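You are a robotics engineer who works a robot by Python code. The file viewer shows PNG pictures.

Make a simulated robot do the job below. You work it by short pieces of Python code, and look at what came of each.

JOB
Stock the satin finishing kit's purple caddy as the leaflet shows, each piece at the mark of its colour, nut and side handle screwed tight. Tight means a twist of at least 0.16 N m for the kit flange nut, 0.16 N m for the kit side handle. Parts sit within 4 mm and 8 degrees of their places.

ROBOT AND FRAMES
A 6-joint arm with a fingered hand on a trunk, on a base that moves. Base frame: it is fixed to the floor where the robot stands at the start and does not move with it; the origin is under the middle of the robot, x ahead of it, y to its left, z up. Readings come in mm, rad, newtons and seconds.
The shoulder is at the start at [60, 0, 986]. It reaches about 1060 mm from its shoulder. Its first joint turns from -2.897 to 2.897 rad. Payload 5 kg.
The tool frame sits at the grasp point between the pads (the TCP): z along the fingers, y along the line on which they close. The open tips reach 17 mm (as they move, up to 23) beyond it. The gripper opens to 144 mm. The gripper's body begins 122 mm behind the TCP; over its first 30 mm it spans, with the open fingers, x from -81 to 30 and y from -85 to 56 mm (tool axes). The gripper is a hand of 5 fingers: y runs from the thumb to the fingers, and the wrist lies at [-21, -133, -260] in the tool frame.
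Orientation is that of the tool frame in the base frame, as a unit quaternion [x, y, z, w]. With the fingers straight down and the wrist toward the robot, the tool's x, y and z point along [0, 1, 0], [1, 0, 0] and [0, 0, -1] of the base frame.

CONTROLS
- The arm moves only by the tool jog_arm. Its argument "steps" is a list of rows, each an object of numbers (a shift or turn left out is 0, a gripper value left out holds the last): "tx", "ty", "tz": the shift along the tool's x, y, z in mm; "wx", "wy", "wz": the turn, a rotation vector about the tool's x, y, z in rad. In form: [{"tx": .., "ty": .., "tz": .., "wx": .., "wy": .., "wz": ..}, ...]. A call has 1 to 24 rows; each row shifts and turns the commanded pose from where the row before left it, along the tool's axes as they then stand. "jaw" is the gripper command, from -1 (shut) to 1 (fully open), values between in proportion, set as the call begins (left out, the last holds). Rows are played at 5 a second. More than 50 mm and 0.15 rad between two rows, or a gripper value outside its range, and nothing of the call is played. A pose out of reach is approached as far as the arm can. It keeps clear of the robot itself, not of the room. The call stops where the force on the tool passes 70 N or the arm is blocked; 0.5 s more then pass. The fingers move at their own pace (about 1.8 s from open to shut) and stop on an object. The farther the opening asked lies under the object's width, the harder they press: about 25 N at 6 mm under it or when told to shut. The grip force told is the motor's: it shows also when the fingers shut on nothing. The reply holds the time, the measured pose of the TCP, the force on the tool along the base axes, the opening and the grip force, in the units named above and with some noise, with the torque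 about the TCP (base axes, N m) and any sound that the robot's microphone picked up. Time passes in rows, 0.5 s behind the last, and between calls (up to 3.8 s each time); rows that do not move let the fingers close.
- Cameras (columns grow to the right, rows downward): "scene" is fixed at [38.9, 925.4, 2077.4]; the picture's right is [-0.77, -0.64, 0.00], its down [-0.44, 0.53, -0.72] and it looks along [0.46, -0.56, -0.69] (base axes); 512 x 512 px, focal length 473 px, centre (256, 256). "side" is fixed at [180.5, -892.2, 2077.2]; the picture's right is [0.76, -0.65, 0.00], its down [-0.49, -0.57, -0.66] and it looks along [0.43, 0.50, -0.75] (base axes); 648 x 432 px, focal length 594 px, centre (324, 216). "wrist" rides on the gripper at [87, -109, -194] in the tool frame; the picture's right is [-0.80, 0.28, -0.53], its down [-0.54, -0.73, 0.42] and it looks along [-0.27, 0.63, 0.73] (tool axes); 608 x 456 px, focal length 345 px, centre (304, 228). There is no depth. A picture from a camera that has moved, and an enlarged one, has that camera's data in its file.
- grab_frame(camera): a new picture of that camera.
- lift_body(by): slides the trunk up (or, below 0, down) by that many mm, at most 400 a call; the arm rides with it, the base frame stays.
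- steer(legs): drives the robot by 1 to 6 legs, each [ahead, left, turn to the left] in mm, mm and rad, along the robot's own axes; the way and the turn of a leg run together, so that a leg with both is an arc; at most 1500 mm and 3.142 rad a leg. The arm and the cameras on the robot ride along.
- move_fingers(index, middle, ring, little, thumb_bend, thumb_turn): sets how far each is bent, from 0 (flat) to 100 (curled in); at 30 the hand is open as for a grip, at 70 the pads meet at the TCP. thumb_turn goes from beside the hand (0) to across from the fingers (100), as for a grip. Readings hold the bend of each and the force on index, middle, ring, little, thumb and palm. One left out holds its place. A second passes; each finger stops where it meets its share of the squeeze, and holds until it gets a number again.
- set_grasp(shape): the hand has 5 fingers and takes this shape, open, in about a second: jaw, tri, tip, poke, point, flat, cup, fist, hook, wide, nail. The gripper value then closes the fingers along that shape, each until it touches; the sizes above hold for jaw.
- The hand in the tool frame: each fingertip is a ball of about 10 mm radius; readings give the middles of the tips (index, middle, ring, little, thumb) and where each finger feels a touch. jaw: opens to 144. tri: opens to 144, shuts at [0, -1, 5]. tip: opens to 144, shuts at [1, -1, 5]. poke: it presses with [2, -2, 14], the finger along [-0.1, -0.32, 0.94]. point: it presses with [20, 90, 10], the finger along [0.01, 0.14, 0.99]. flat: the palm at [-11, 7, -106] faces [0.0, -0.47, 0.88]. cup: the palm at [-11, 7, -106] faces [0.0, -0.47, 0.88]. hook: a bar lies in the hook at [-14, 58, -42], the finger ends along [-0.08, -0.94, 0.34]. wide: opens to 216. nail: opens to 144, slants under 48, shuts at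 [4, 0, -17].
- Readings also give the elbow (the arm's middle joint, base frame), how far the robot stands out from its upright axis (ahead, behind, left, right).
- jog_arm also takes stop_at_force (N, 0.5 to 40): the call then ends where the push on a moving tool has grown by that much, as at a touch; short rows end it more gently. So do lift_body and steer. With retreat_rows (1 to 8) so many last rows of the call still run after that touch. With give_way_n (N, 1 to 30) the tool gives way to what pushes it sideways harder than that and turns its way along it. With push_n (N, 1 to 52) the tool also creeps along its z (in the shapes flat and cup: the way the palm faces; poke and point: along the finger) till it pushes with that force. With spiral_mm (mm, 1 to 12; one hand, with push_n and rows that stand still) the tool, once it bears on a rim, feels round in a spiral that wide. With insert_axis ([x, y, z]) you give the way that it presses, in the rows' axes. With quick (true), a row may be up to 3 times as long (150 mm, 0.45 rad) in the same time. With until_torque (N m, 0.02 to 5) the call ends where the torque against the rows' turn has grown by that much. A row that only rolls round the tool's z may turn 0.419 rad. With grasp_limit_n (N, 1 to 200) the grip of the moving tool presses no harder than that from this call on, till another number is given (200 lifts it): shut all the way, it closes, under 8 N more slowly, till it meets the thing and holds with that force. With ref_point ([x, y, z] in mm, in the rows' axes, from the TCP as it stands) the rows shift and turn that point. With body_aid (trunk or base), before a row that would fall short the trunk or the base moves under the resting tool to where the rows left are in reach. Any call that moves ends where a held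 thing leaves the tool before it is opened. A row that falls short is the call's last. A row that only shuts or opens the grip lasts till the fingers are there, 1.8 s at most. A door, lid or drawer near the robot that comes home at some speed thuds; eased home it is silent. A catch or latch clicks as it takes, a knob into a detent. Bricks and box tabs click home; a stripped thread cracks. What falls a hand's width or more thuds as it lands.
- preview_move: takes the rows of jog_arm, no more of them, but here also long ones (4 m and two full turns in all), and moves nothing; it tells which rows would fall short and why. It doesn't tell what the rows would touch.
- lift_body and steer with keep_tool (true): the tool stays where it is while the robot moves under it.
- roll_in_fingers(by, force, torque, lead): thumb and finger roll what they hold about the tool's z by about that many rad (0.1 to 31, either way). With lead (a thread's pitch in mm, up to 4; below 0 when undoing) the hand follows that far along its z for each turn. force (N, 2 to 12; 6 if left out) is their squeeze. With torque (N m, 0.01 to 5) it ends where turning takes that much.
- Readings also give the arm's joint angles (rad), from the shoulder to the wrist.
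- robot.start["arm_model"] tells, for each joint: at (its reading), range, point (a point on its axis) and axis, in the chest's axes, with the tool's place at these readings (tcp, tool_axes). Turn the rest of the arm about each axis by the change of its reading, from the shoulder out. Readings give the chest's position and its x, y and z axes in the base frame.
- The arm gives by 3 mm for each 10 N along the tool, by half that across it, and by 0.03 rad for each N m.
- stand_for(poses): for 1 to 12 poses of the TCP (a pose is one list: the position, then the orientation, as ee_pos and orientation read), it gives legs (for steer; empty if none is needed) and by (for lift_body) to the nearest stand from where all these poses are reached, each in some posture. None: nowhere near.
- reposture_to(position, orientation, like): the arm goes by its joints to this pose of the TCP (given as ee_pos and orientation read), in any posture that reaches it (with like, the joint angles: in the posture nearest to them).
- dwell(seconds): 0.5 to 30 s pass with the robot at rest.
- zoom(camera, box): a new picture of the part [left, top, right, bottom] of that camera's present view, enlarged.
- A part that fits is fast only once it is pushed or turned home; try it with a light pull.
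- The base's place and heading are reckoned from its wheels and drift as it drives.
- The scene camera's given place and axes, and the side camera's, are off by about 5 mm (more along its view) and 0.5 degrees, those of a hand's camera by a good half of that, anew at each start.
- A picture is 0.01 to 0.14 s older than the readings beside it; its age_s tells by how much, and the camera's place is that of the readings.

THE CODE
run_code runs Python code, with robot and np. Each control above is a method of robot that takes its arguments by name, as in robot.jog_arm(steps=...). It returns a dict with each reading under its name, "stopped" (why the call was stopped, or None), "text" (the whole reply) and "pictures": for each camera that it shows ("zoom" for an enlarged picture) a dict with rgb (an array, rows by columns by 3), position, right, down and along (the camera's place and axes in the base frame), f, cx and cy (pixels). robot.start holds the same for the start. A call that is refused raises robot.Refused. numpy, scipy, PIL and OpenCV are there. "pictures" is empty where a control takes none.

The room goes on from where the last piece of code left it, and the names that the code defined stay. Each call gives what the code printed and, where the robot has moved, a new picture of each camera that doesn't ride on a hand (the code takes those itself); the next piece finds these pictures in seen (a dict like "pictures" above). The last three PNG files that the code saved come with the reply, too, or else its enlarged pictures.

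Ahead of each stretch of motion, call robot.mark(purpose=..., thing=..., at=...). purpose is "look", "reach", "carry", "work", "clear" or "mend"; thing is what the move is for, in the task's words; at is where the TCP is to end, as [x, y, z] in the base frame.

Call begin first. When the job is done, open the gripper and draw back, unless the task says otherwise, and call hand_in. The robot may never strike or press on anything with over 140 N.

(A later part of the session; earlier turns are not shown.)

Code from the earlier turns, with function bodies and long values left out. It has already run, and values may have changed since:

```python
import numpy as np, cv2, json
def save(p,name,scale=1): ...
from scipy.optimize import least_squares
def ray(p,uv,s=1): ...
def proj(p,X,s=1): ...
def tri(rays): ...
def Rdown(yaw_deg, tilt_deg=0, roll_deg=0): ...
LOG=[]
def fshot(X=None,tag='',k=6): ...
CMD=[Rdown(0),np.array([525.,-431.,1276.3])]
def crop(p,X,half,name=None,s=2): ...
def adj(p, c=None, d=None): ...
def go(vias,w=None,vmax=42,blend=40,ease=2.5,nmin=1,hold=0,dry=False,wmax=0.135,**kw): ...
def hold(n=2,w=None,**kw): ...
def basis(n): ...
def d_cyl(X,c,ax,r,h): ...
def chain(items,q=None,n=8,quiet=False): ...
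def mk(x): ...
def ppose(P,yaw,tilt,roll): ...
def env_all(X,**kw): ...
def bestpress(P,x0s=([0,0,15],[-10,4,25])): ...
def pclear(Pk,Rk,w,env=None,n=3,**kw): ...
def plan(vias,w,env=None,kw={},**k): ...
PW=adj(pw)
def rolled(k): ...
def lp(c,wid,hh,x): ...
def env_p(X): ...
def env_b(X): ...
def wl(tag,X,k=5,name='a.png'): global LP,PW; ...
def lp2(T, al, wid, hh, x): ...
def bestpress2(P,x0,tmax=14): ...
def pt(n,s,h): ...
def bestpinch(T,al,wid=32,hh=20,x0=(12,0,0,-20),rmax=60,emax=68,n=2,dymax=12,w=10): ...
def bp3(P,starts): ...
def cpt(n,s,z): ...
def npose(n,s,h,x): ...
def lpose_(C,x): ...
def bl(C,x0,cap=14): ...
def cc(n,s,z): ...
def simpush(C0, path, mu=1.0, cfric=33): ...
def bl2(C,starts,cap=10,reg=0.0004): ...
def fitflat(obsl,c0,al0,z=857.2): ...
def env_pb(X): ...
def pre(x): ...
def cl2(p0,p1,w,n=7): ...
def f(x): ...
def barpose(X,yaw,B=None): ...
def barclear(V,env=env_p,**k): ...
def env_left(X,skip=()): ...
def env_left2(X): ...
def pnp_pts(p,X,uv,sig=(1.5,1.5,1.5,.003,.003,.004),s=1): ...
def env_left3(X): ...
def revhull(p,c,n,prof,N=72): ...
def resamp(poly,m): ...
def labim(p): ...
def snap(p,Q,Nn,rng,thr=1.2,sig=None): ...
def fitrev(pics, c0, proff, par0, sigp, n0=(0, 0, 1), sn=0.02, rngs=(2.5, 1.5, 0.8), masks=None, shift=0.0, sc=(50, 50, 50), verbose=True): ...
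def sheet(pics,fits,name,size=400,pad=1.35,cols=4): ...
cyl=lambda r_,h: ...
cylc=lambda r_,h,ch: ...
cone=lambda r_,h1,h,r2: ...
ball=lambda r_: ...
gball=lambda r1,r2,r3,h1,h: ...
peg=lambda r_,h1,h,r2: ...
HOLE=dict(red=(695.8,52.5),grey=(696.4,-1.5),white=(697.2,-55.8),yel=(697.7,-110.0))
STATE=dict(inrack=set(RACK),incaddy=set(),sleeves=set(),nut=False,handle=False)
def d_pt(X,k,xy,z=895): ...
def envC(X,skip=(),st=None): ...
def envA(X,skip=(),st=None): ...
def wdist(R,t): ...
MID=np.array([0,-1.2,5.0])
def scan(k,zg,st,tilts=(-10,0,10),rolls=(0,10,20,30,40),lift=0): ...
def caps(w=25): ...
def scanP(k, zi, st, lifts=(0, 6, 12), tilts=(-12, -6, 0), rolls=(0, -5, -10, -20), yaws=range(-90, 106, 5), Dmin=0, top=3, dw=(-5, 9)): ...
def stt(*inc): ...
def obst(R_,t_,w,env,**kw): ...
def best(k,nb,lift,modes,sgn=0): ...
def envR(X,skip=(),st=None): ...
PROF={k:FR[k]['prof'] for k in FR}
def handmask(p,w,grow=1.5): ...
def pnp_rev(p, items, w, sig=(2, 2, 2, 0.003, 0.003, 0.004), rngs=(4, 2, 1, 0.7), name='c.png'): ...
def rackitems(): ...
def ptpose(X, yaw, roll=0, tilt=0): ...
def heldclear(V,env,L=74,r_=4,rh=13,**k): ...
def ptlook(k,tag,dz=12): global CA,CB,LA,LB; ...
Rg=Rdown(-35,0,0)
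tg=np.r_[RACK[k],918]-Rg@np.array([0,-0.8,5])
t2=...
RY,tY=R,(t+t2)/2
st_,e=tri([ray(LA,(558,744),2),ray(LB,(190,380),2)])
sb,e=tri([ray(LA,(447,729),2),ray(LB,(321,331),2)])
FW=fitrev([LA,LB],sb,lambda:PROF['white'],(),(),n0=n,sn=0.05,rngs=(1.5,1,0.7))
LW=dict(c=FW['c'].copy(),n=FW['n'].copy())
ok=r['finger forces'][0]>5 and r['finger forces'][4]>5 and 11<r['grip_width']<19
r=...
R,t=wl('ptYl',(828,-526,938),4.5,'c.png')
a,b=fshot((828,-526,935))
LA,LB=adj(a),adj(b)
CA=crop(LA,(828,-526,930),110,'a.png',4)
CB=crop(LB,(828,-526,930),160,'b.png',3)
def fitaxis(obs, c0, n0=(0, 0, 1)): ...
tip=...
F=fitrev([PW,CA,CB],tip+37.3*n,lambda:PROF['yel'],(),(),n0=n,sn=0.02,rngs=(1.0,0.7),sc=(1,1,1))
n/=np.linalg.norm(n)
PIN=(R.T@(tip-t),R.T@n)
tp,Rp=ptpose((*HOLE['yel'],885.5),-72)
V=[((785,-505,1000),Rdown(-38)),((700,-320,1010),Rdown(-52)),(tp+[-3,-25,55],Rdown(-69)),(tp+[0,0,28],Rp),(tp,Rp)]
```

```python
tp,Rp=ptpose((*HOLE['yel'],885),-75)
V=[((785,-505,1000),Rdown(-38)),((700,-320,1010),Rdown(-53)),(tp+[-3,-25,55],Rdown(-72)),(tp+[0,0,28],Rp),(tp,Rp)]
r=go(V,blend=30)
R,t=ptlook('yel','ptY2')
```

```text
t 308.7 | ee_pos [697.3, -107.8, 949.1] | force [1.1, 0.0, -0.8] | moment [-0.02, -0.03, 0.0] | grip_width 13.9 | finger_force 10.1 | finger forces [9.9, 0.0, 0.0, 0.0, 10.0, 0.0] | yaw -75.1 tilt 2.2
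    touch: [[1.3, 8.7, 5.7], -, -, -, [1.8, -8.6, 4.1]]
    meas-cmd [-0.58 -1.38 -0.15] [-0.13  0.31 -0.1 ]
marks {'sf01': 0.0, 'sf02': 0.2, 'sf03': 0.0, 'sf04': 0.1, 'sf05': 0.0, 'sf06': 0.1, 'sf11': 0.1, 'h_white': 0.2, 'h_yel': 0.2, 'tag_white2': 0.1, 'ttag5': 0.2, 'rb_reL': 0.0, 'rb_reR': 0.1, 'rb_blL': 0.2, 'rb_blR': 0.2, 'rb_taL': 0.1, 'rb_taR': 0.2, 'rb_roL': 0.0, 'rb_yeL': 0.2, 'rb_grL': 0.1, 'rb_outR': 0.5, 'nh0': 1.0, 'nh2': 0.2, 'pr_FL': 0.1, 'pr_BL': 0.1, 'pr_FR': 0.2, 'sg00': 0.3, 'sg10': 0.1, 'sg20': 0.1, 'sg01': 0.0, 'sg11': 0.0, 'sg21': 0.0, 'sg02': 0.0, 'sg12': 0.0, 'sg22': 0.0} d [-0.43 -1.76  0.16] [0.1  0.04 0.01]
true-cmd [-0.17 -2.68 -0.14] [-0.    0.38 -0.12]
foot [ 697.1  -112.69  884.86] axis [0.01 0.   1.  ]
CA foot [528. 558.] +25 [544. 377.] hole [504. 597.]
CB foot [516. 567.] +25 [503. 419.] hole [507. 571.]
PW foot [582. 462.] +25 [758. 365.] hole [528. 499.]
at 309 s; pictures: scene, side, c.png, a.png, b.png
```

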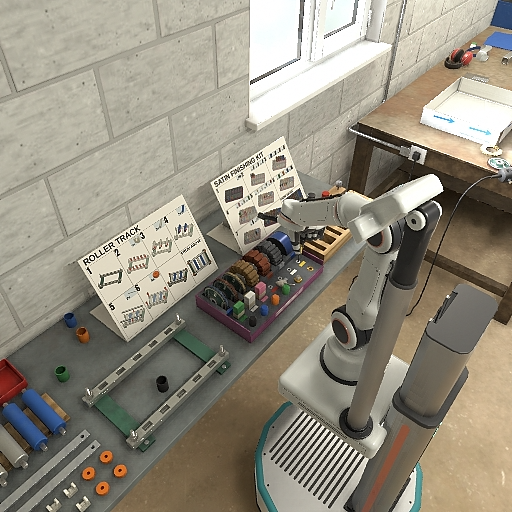

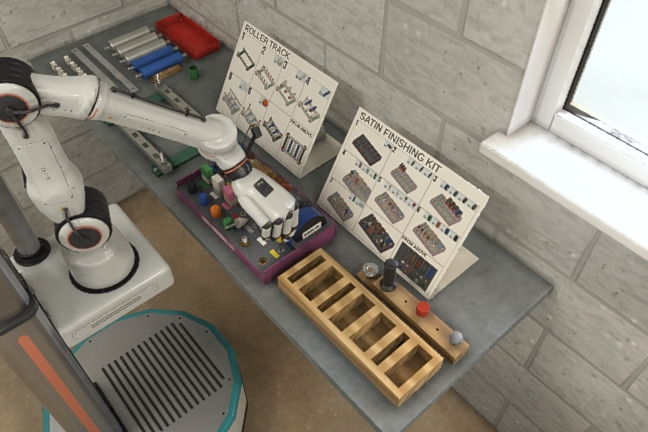

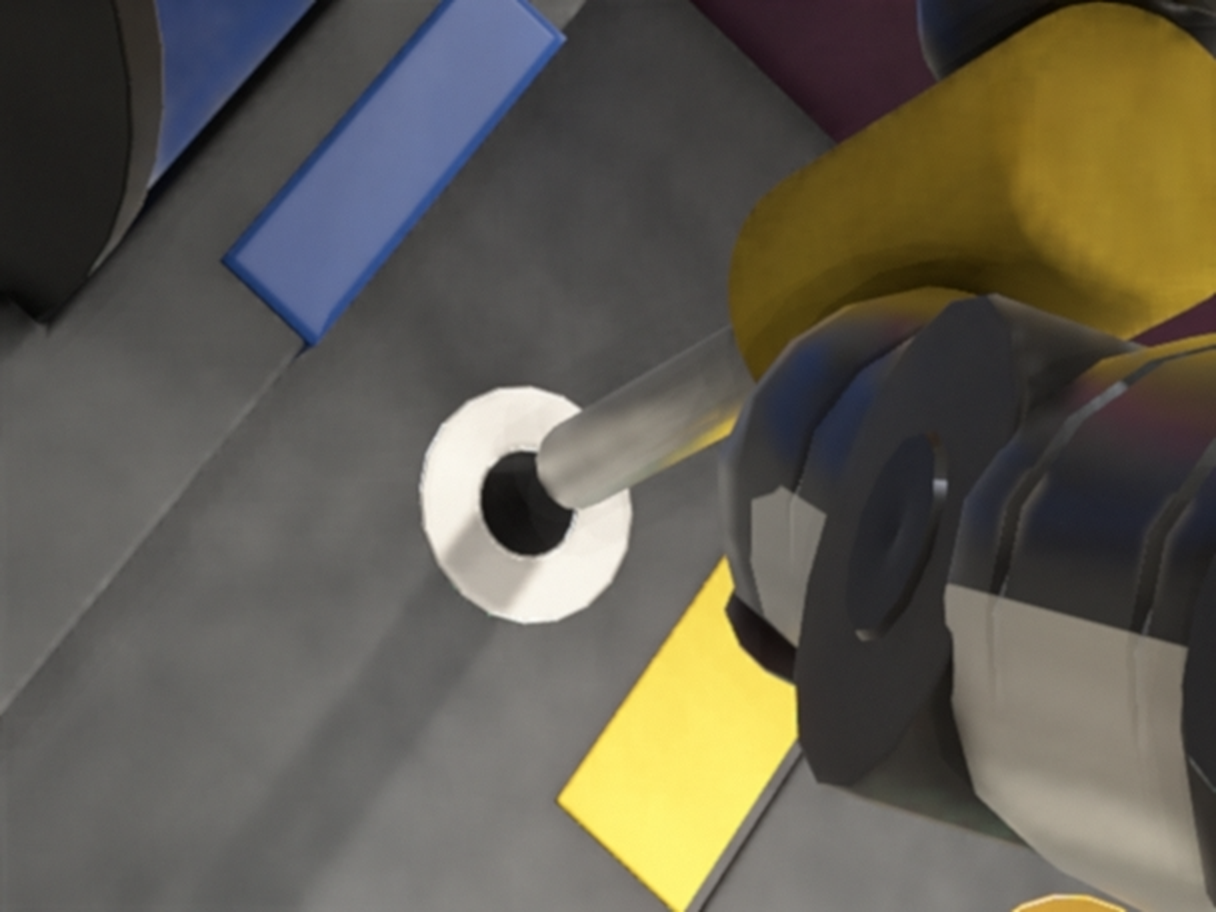

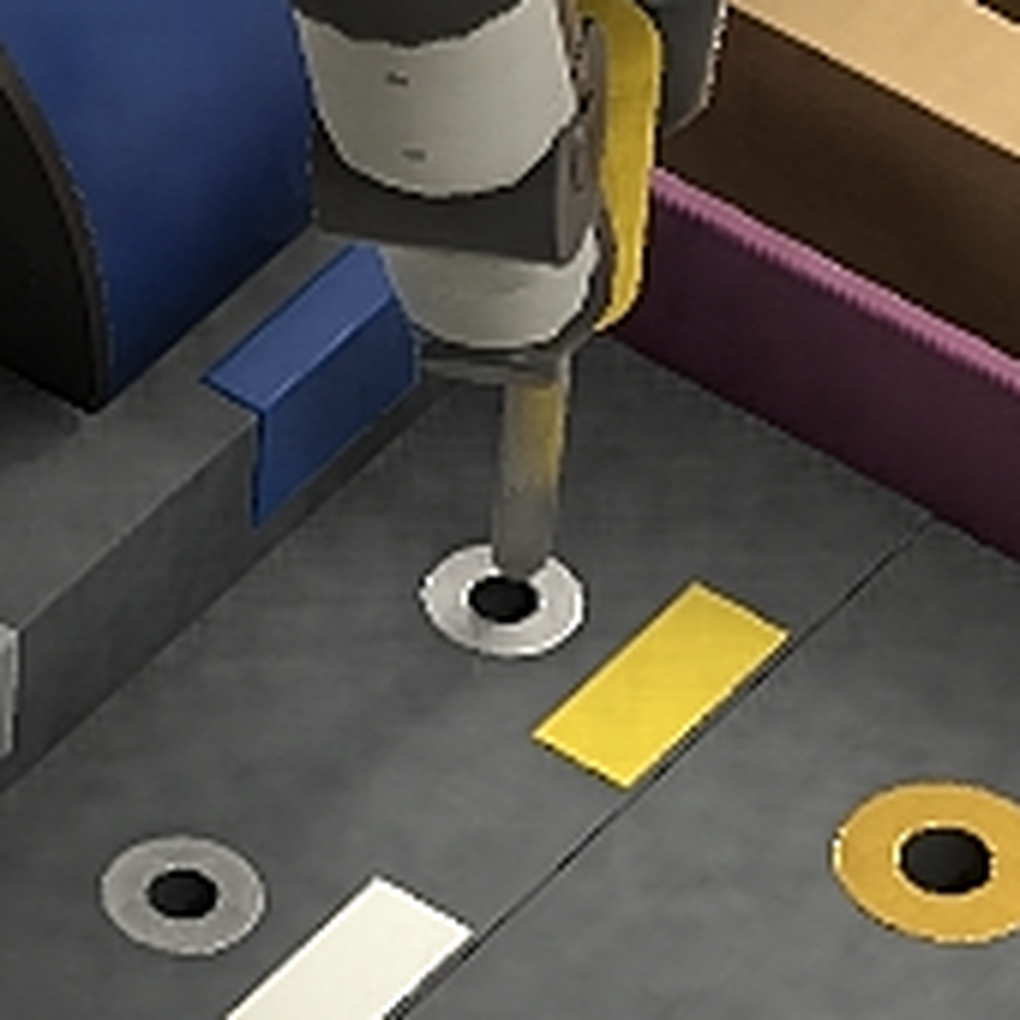

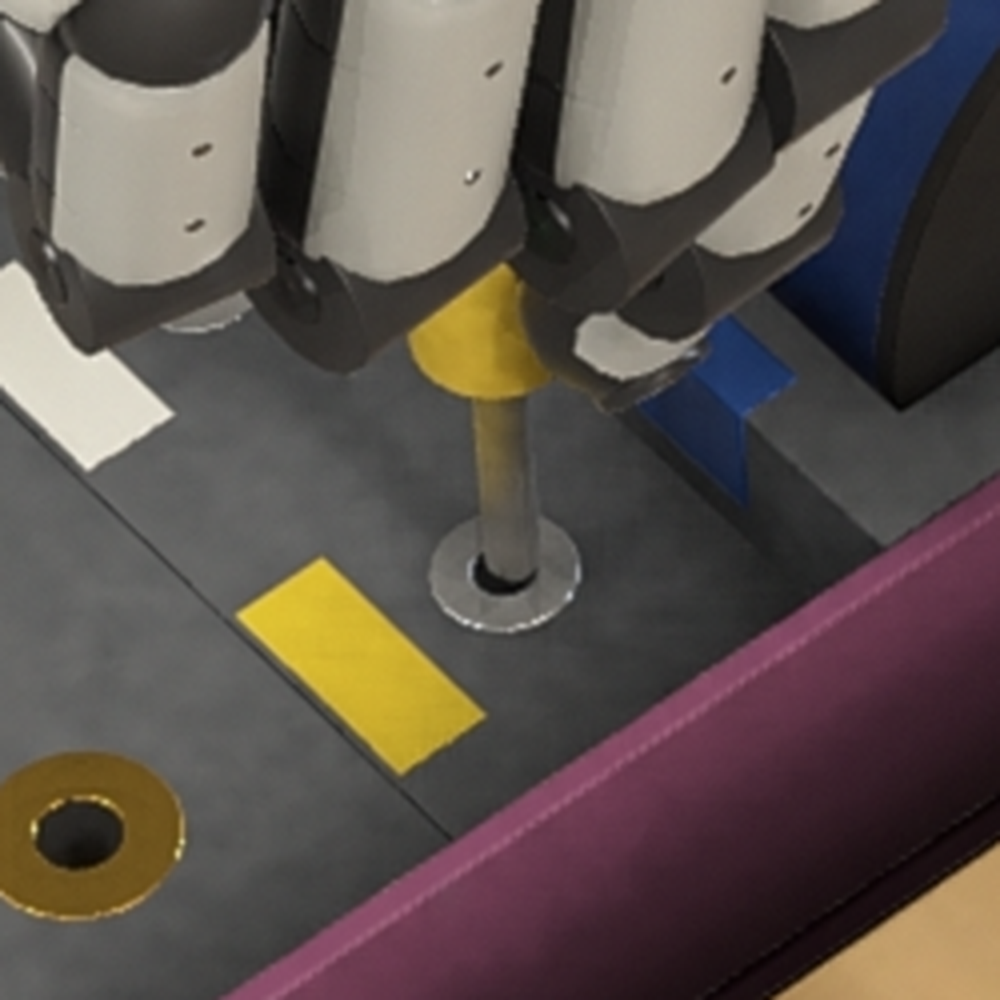

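```python
def ptinsert(k,tuv,huv,depth,F=3):
    pics=((PW,2),(CA,6),(CB,4))
    tip,e=tri([ray(p,uv,s) for (p,s),uv in zip(pics,tuv) if uv]); print('tip',tip,np.round(e,2))
    ho,e=tri([ray(p,uv,s) for (p,s),uv,u2 in zip(pics,huv,tuv) if uv]); print('hole',ho,np.round(e,2))
    dd=ho-tip; print(dd); assert np.abs(dd[:2]).max()<4
    go([(CMD[1]+dd+[0,0,2.0],None)],vmax=4)
    R2,t2=wl('pt3'+k,np.r_[HOLE[k],890],6,'c.png'); e=tip+(t2+R2@PIN[0])-(t+R@PIN[0])-ho; print('tip rel hole',e)
    if np.abs(e[:2]).max()<1.2:
        c0=CMD[1]-e
        r=go([(c0+[0,0,min(e[2]-0.3,1.0)],None),(c0+[0,0,-depth],None)],vmax=3,blend=0.3,ease=1,stop_at_force=F); print(r['stopped'])
        R2,t2=wl('pt4'+k,np.r_[HOLE[k],900],5,'c.png'); print('tip now',tip+(t2+R2@PIN[0])-(t+R@PIN[0]))
    X=np.r_[HOLE[k],895]; a,b=fshot(X); crop(adj(a),X,128,'a.png',4); crop(adj(b),X,170,'b.png',3); return R2,t2
R2,t2=ptinsert('yel',[(574,465),(522,559),(510,560)],[(527,503),(503,600),(505,572)],25)
```

```text
tip [ 697.24 -111.93  885.14] [0.21 0.08 0.28]
hole [ 697.56 -109.85  880.77] [0.07 0.15 0.09]
[ 0.32  2.07 -4.38]
t 309.2 | ee_pos [696.6, -105.3, 947.7] | force [-0.3, 0.4, 0.0] | moment [0.0, 0.03, 0.0] | grip_width 13.9 | finger_force 9.5 | finger forces [9.9, 0.0, 0.0, 0.0, 10.0, 0.0] | yaw -75.3 tilt 2.1
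    touch: [[0.7, 8.9, 5.3], -, -, -, [1.9, -9.3, 3.9]]
    meas-cmd [-1.59 -0.96  0.82] [-0.03  0.43 -0.34]
marks {'sf01': 0.1, 'sf02': 0.2, 'sf03': 0.0, 'sf04': 0.1, 'sf05': 0.0, 'sf06': 0.0, 'h_white': 0.1, 'tag_white2': 0.1, 'ttag5': 0.1, 'rb_reL': 0.1, 'rb_reR': 0.1, 'rb_blL': 0.2, 'rb_blR': 0.2, 'rb_taL': 0.1, 'rb_taR': 0.2, 'rb_roL': 0.1, 'rb_yeL': 0.1, 'rb_grL': 0.1, 'rb_outR': 0.3, 'nh0': 1.0, 'nh2': 0.2, 'pr_FL': 0.1, 'pr_BL': 0.1, 'pr_FR': 0.2, 'sg00': 0.2, 'sg10': 0.1, 'sg20': 0.1, 'sg01': 0.0, 'sg11': 0.0, 'sg21': 0.0, 'sg02': 0.0, 'sg12': 0.0, 'sg22': 0.0} d [ 0.3  -1.51 -0.52] [ 0.05 -0.05  0.08]
true-cmd [ 0.23 -1.71 -0.12] [-0.07  0.36 -0.16]
tip rel hole [0.43 0.9  2.02]
t 311.6 | ee_pos [696.2, -104.9, 920.2] | force [0.7, -0.7, 0.6] | moment [-0.01, 0.0, 0.04] | grip_width 13.9 | finger_force 10.1 | finger forces [10.1, 0.0, 0.0, 0.0, 9.9, 0.0] | yaw -75.1 tilt 2.1
    touch: [[0.7, 8.3, 6.9], -, -, -, [1.5, -9.6, 4.0]]
    meas-cmd [-1.56  0.34  0.35] [-0.01  0.32 -0.1 ]
None
marks {'sf01': 0.1, 'sf02': 0.1, 'sf03': 0.0, 'sf04': 0.2, 'sf05': 0.1, 'sf06': 0.1, 'h_white': 0.1, 'tag_white2': 0.1, 'rb_reL': 0.1, 'rb_reR': 0.1, 'rb_blL': 0.2, 'rb_blR': 0.2, 'rb_taL': 0.1, 'rb_taR': 0.2, 'rb_roL': 0.1, 'rb_yeL': 0.1, 'rb_grL': 0.1, 'rb_outR': 0.3, 'nh0': 0.9, 'pr_FL': 0.1, 'pr_BL': 0.2, 'pr_FR': 0.3, 'sg00': 0.2, 'sg10': 0.1, 'sg01': 0.0, 'sg11': 0.0, 'sg02': 0.0, 'sg12': 0.0} d [ 0.9  -1.14  0.39] [ 0.05  0.   -0.01]
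true-cmd [ 0.42 -0.67  1.15] [-0.07  0.37 -0.13]
tip now [ 697.75 -108.81  857.04]
at 312 s; pictures: scene, side, c.png, a.png, b.png
```

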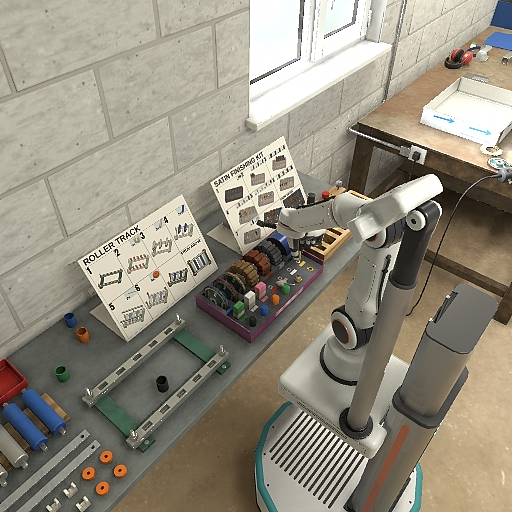

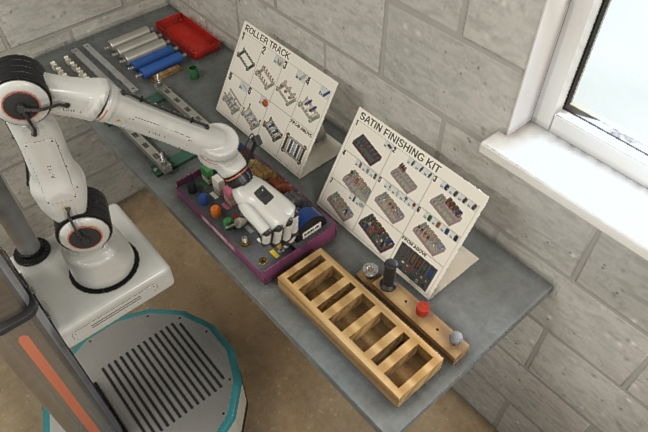

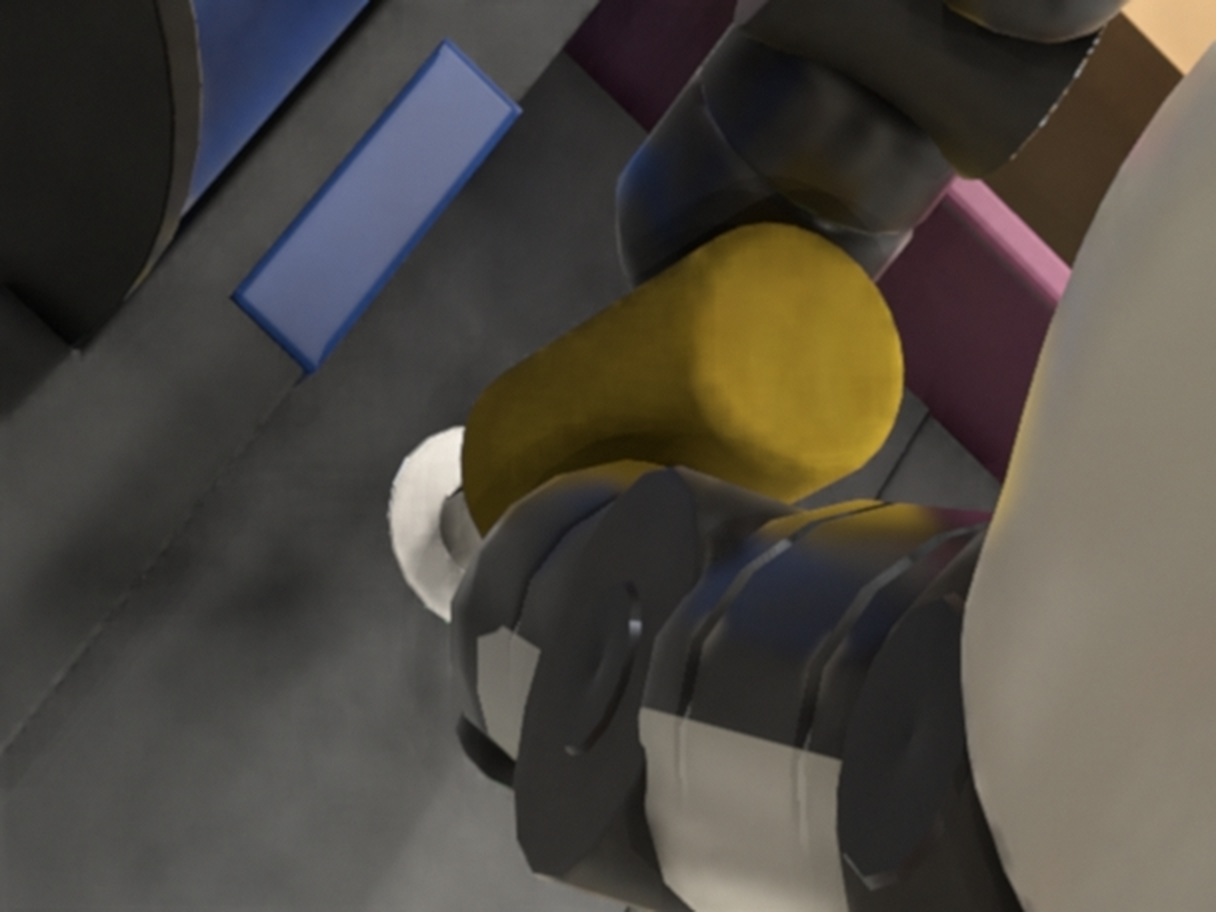

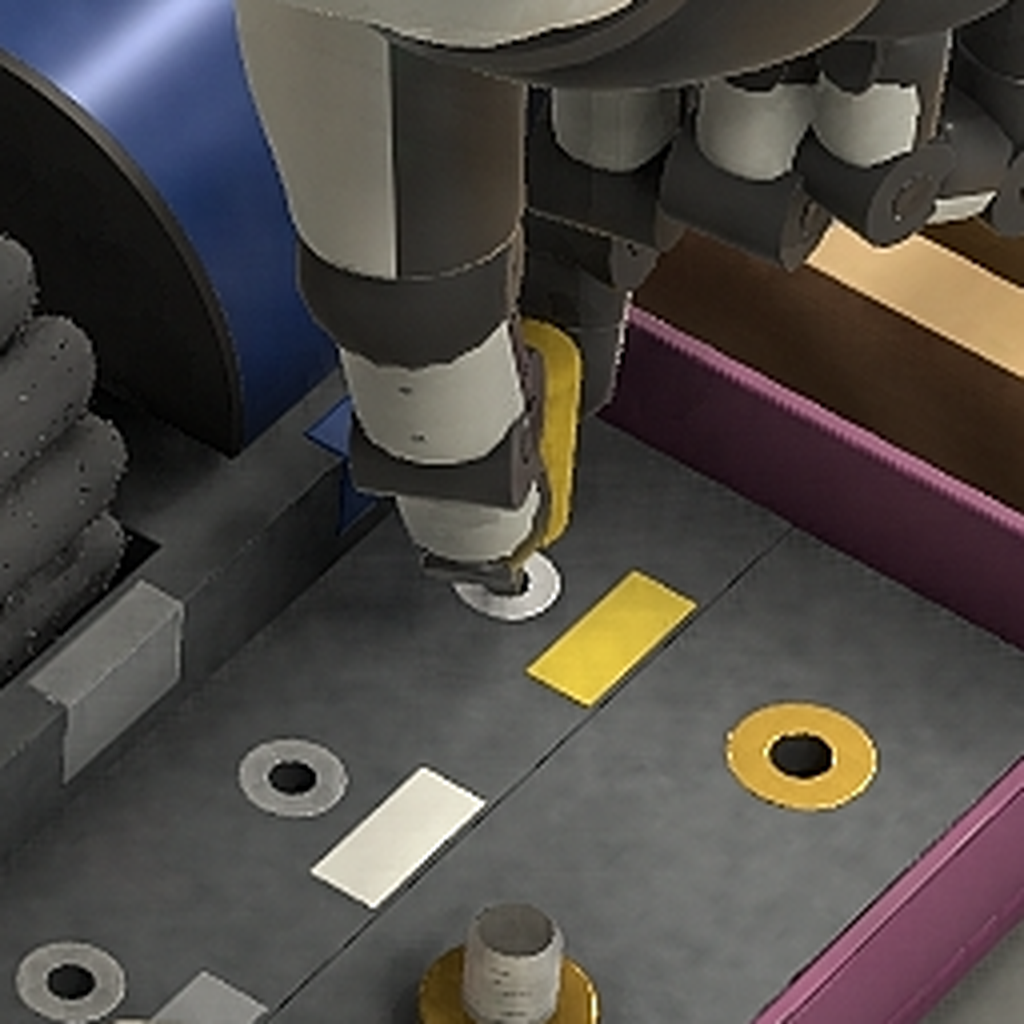

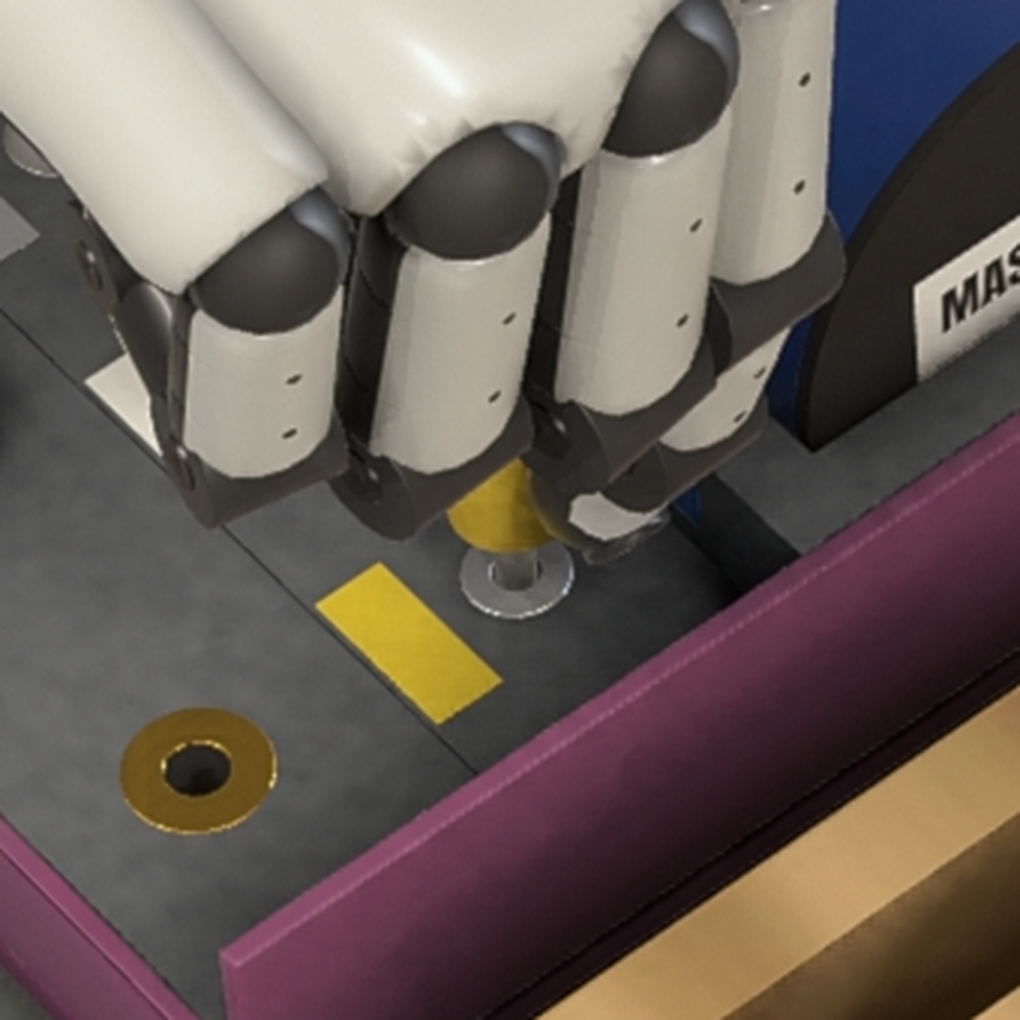

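```python
CMD[0],CMD[1]=R2,t2
robot.mark(purpose='clear',thing='yellow mounted point',at=[float(v) for v in CMD[1]+[0,0,40]])
r=hold(2,w=30); STATE['incaddy'].add('yel')
R,t=wl('ptY5',np.r_[HOLE['yel'],905],5,'c.png')
a,b=fshot((660,20,900)); LA,LB=adj(a),adj(b); save(LA,'a.png',2); save(LB,'b.png',2)
c,n=LW['c'],LW['n']; yawW=np.degrees(np.arctan2(n[1],n[0]))-90; print(yawW)
for h in(7,9,11):
  for roll in(-20,-30,-40):
    for dyaw in(0,-6,6):
        R_=Rdown(yawW+dyaw,0,roll); t_=c+n*h+[0,0,1.0]-R_@MID
        o=obst(R_,t_,31,envC); o2=obst(R_,t_,21,envC); ks=sorted(o,key=o.get)[:3]
        print(h,roll,dyaw,[(k_,round(o[k_],1),round(o2[k_],1)) for k_ in ks],round(wdist(R_,t_)))
```

```text
t 313.3 | ee_pos [696.0, -104.8, 920.3] | force [-0.6, -0.7, 0.3] | moment [0.04, 0.0, 0.01] | grip_width 29.9 | finger_force 0.1 | finger forces [0.1, 0.0, 0.0, 0.0, 0.1, 0.0] | yaw -75.1 tilt 2.1
    mean force: [-0.18, 0.0, -0.39]
marks {'sf01': 0.1, 'sf02': 0.1, 'sf03': 0.0, 'sf04': 0.2, 'sf05': 0.0, 'sf06': 0.0, 'h_white': 0.1, 'tag_white2': 0.1, 'rb_reL': 0.1, 'rb_reR': 0.1, 'rb_blL': 0.3, 'rb_blR': 0.2, 'rb_taL': 0.1, 'rb_taR': 0.3, 'rb_roL': 0.1, 'rb_yeL': 0.1, 'rb_grL': 0.1, 'rb_outR': 0.3, 'nh0': 0.9, 'pr_FL': 0.1, 'pr_BL': 0.1, 'pr_FR': 0.2, 'sg00': 0.2, 'sg10': 0.1, 'sg01': 0.0, 'sg11': 0.0, 'sg02': 0.0, 'sg12': 0.0} d [ 0.78 -1.19  0.37] [ 0.06 -0.01 -0.01]
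true-cmd [-0.3   0.07  0.01] [ 0.03 -0.03 -0.  ]
-82.33529903096365
7 -20 0 [('peg_green', -1.1, -2.4), ('low', 1.1, 1.1), ('bar_pink', 9.5, 11.4)] 396
7 -20 -6 [('low', 1.1, 1.1), ('peg_green', 1.5, -0.2), ('bar_pink', 9.7, 11.8)] 409
7 -20 6 [('peg_green', -3.7, -4.7), ('low', 1.1, 1.1), ('bar_pink', 10.8, 12.4)] 381
7 -30 0 [('peg_green', -1.0, -2.3), ('low', 1.1, 1.1), ('bar_pink', 5.5, 7.7)] 435
7 -30 -6 [('low', 1.1, 1.1), ('peg_green', 1.5, -0.1), ('bar_pink', 7.7, 10.0)] 449
7 -30 6 [('peg_green', -3.7, -4.6), ('low', 1.1, 1.1), ('bar_pink', 4.4, 6.2)] 420
7 -40 0 [('peg_green', -1.0, -2.5), ('gr', 0.2, 1.1), ('low', 1.5, 1.5)] 472
7 -40 -6 [('ta', -0.2, -0.2), ('low', 1.5, 1.5), ('peg_green', 1.6, -0.0)] 486
7 -40 6 [('peg_green', -3.6, -5.2), ('bar_pink', -0.6, 1.1), ('re', 0.6, 0.1)] 457
9 -20 0 [('low', 0.3, 0.3), ('peg_green', 0.6, -0.6), ('bar_pink', 8.4, 10.4)] 397
9 -20 -6 [('low', 0.3, 0.3), ('peg_green', 3.2, 1.7), ('bar_pink', 9.0, 11.1)] 411
9 -20 6 [('peg_green', -2.0, -2.9), ('low', 0.3, 0.3), ('bar_pink', 9.4, 11.1)] 383
9 -30 0 [('low', 0.4, 0.4), ('peg_green', 0.7, -0.5), ('bar_pink', 5.0, 7.2)] 437
9 -30 -6 [('low', 0.4, 0.4), ('peg_green', 3.3, 1.7), ('bar_pink', 7.2, 9.5)] 451
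9 -30 6 [('peg_green', -2.0, -2.8), ('low', 0.4, 0.4), ('bar_pink', 3.5, 5.5)] 422
9 -40 0 [('gr', -1.3, -0.3), ('low', 0.7, 0.7), ('peg_green', 0.8, -0.8)] 473
9 -40 -6 [('ta', -1.9, -1.9), ('gr', -0.0, -0.0), ('low', 0.7, 0.7)] 487
9 -40 6 [('peg_green', -1.9, -3.6), ('bar_pink', -1.2, 0.6), ('re', -0.8, -1.4)] 458
11 -20 0 [('low', -0.5, -0.5), ('peg_green', 2.4, 1.2), ('bar_pink', 7.5, 9.5)] 399
11 -20 -6 [('low', -0.5, -0.5), ('peg_green', 5.0, 3.5), ('bar_pink', 8.4, 10.6)] 412
11 -20 6 [('low', -0.5, -0.5), ('peg_green', -0.3, -1.0), ('bar_pink', 8.1, 9.8)] 385
11 -30 0 [('low', -0.4, -0.4), ('peg_green', 2.4, 1.3), ('bar_pink', 4.5, 6.6)] 439
11 -30 -6 [('low', -0.4, -0.4), ('peg_green', 5.1, 3.6), ('bar_pink', 6.7, 9.0)] 452
11 -30 6 [('low', -0.4, -0.4), ('peg_green', -0.2, -1.0), ('bar_pink', 2.8, 4.8)] 424
11 -40 0 [('gr', -2.8, -1.6), ('ta', -0.3, -0.3), ('low', -0.0, -0.0)] 475
11 -40 -6 [('ta', -3.6, -3.6), ('gr', -1.8, -1.8), ('low', -0.0, -0.0)] 489
11 -40 6 [('re', -2.2, -2.7), ('bar_pink', -1.8, 0.0), ('gr', -0.5, 1.8)] 460
at 313 s; pictures: scene, side, c.png, a.png, b.png
```

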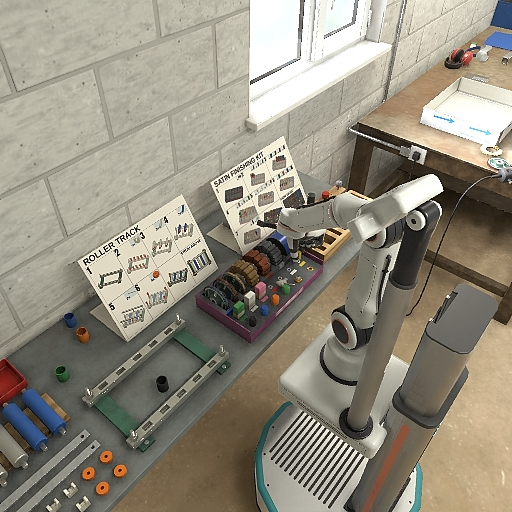

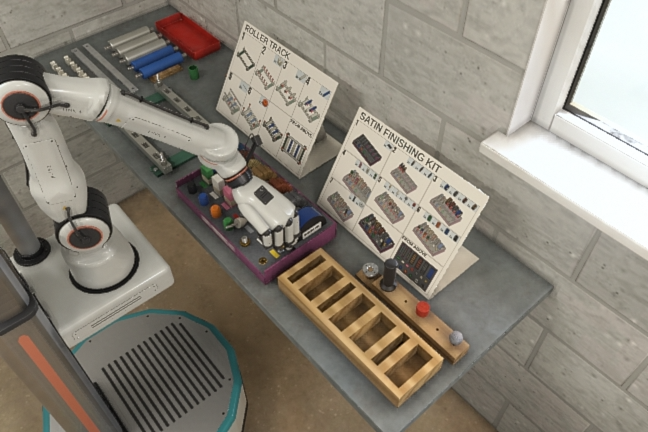

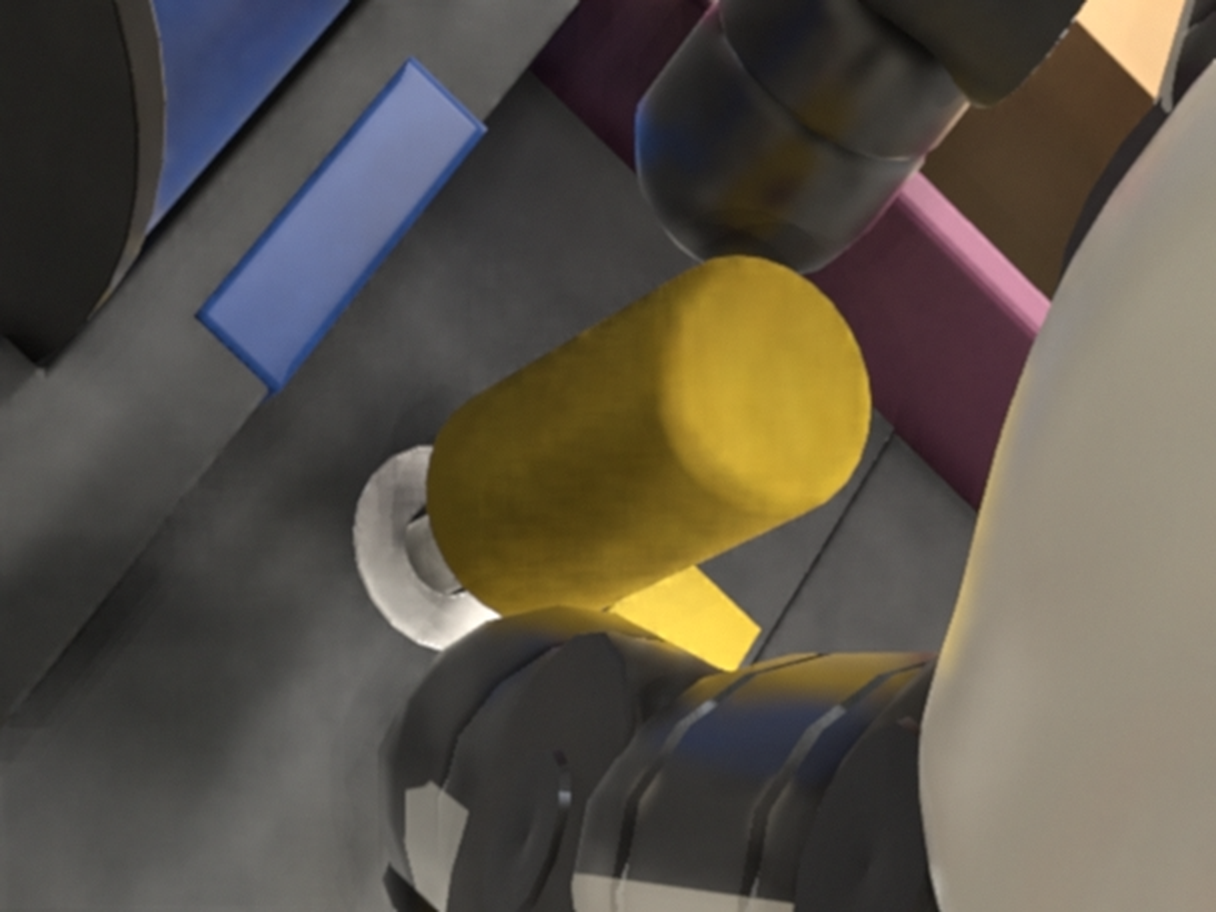

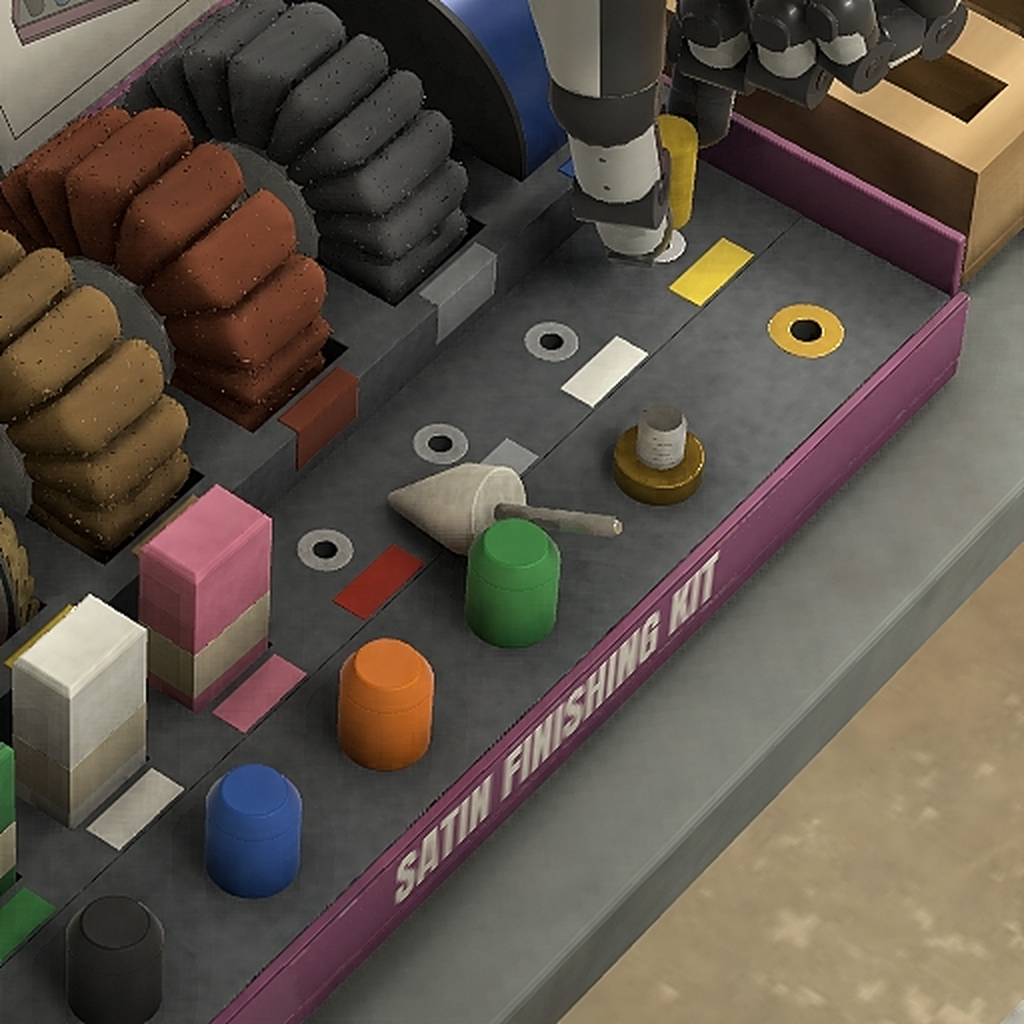

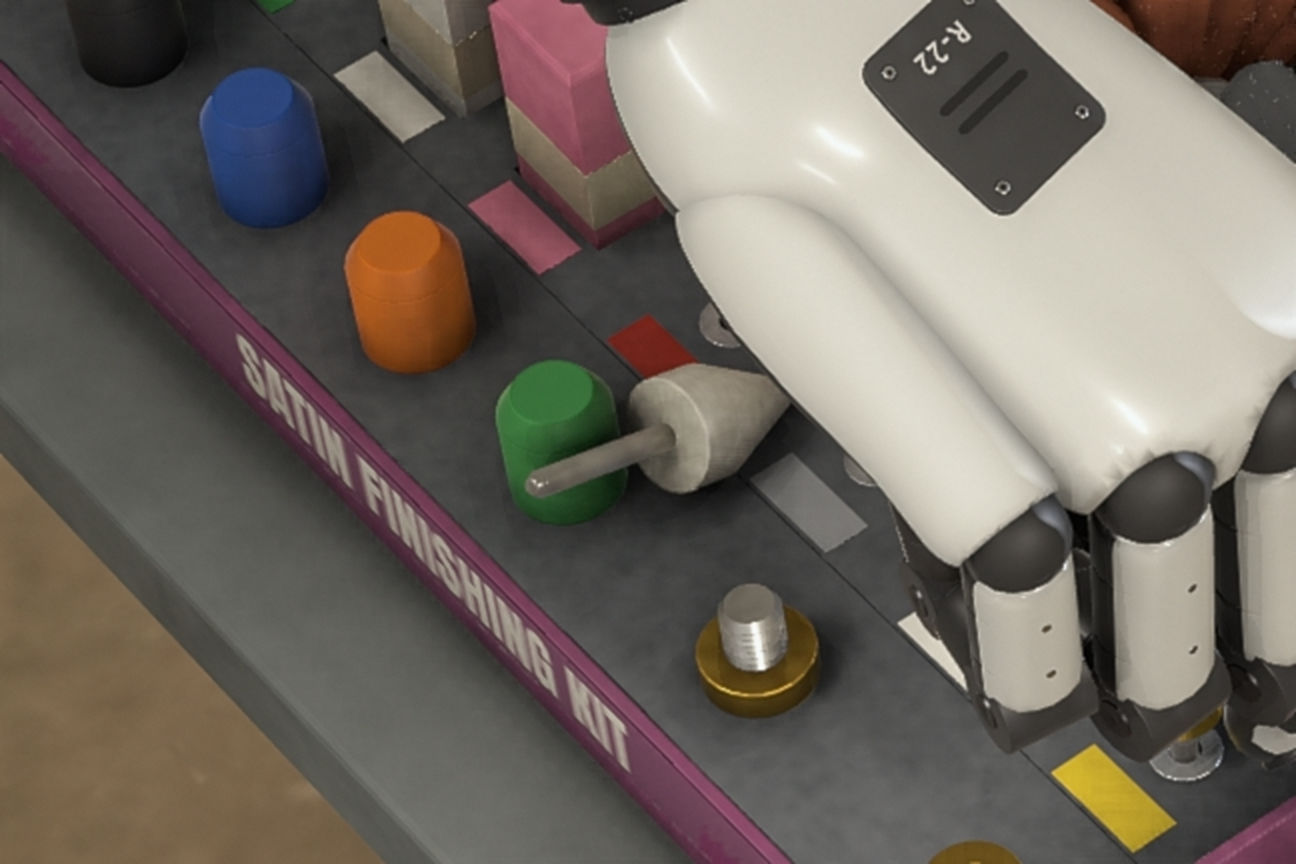

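```python
def envW(X,skip=()):
    d=envA(X,skip); c,n=LW['c'],LW['n']
    d['lying']=np.minimum(np.minimum(d_cyl(X,c+n*7,n,13,14),d_cyl(X,c+n*24,n,8.5,26)),d_cyl(X,c-n*19,n,3,38)); return d
Rg=Rdown(yawW-3,0,-30); tg=c+n*9+[0,0,1.5]-Rg@MID; print(tg)
c0=CMD[1].copy(); CMD[1]=c0+[0,0,36]
V=[((690,-70,975),Rdown(-79,1,-8)),(tg+[3,-8,55],Rdown(yawW-3,0,-28)),(tg+[3,0,26],Rg)]
cl=plan(V,34,envW,blend=25,vmax=30); chain(V); CMD[1]=c0
if cl>4:
    r=go([(c0+[0,0,36],None)],vmax=18)
    robot.mark(purpose='mend',thing='white mounted point, fallen on the caddy deck',at=[float(v) for v in tg])
    r=go(V,w=34,blend=25,vmax=30)
    R,t=wl('ptWm',c+n*5,4,'c.png')
    a,b=fshot((660,20,900)); LA,LB=adj(a),adj(b)
    FW=fitrev([PW,LA,LB],c,lambda:PROF['white'],(),(),n0=n,sn=0.01,rngs=(1.5,1,0.7),sc=(1,1,0.3)); sheet([PW,LA,LB],[FW],'a.png',450,pad=2.2,cols=3)
```

```text
[668.75  21.52 899.91]
clear [21, 20, 24, 29, 41, 34, 24, 12, 8] min 8.1 peg_green th0
[690 -70 975] [ 0.21 -0.15  2.28 -1.09  1.18  1.22] err 0.0 0.0 minbend 0.91
[672.  14. 955.] [-0.05  0.12  2.1  -1.19  1.71  1.13] err 0.0 0.0 minbend 1.25
[672.  22. 926.] [-0.07  0.2   2.1  -1.17  1.68  1.18] err 0.0 0.0 minbend 1.68
t 314.2 | ee_pos [697.4, -106.1, 957.7] | force [-0.1, -0.3, 1.1] | moment [0.04, 0.01, 0.01] | grip_width 30.0 | finger_force 0.1 | finger forces [0.0, 0.0, 0.0, 0.0, 0.0, 0.1] | yaw -75.2 tilt 2.3
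    meas-cmd [-0.79 -0.19  0.69] [-0.17 -0.08 -0.08]
t 316.3 | ee_pos [671.4, 26.2, 924.4] | force [-0.2, 0.0, -0.7] | moment [0.0, 0.0, 0.01] | grip_width 35.4 | finger_force 0.0 | finger forces [0.0, 0.0, 0.1, 0.1, 0.0, 0.0] | yaw -85.3 tilt 29.6
    meas-cmd [-1.33  1.32 -1.51] [ 0.1  -0.42  0.02]
marks {'tag_grey': 0.3, 'tag_white2': 0.2, 'tag_yel': 0.3, 'rk_brL': 0.2, 'rk_brR': 0.3, 'rk_reL': 0.4, 'rk_reR': 0.4, 'rk_blL': 0.5, 'rk_blR': 0.4, 'rk_taL': 0.1, 'rk_taR': 0.2, 'rk_roL': 0.3, 'rk_roR': 0.3, 'rk_yeL': 0.2, 'rk_yeR': 0.5, 'rk_grL': 0.5, 'rk_grR': 0.2, 'rb_blL': 0.2, 'rb_blR': 0.3, 'rb_taL': 0.2, 'rb_taR': 0.3, 'rb_roL': 0.2, 'rb_yeL': 0.3} d [ 2.35 -0.57  0.56] [-0.05  0.08 -0.02]
true-cmd [ 1.76  0.94 -0.88] [ 0.05 -0.25  0.08]
c [657.78  21.5  897.57] n [ 0.91  0.13 -0.39] par [] shifts  pts [58, 40, 47] med 0.0953282471269101
at 316 s; pictures: scene, side, c.png, a.png
```

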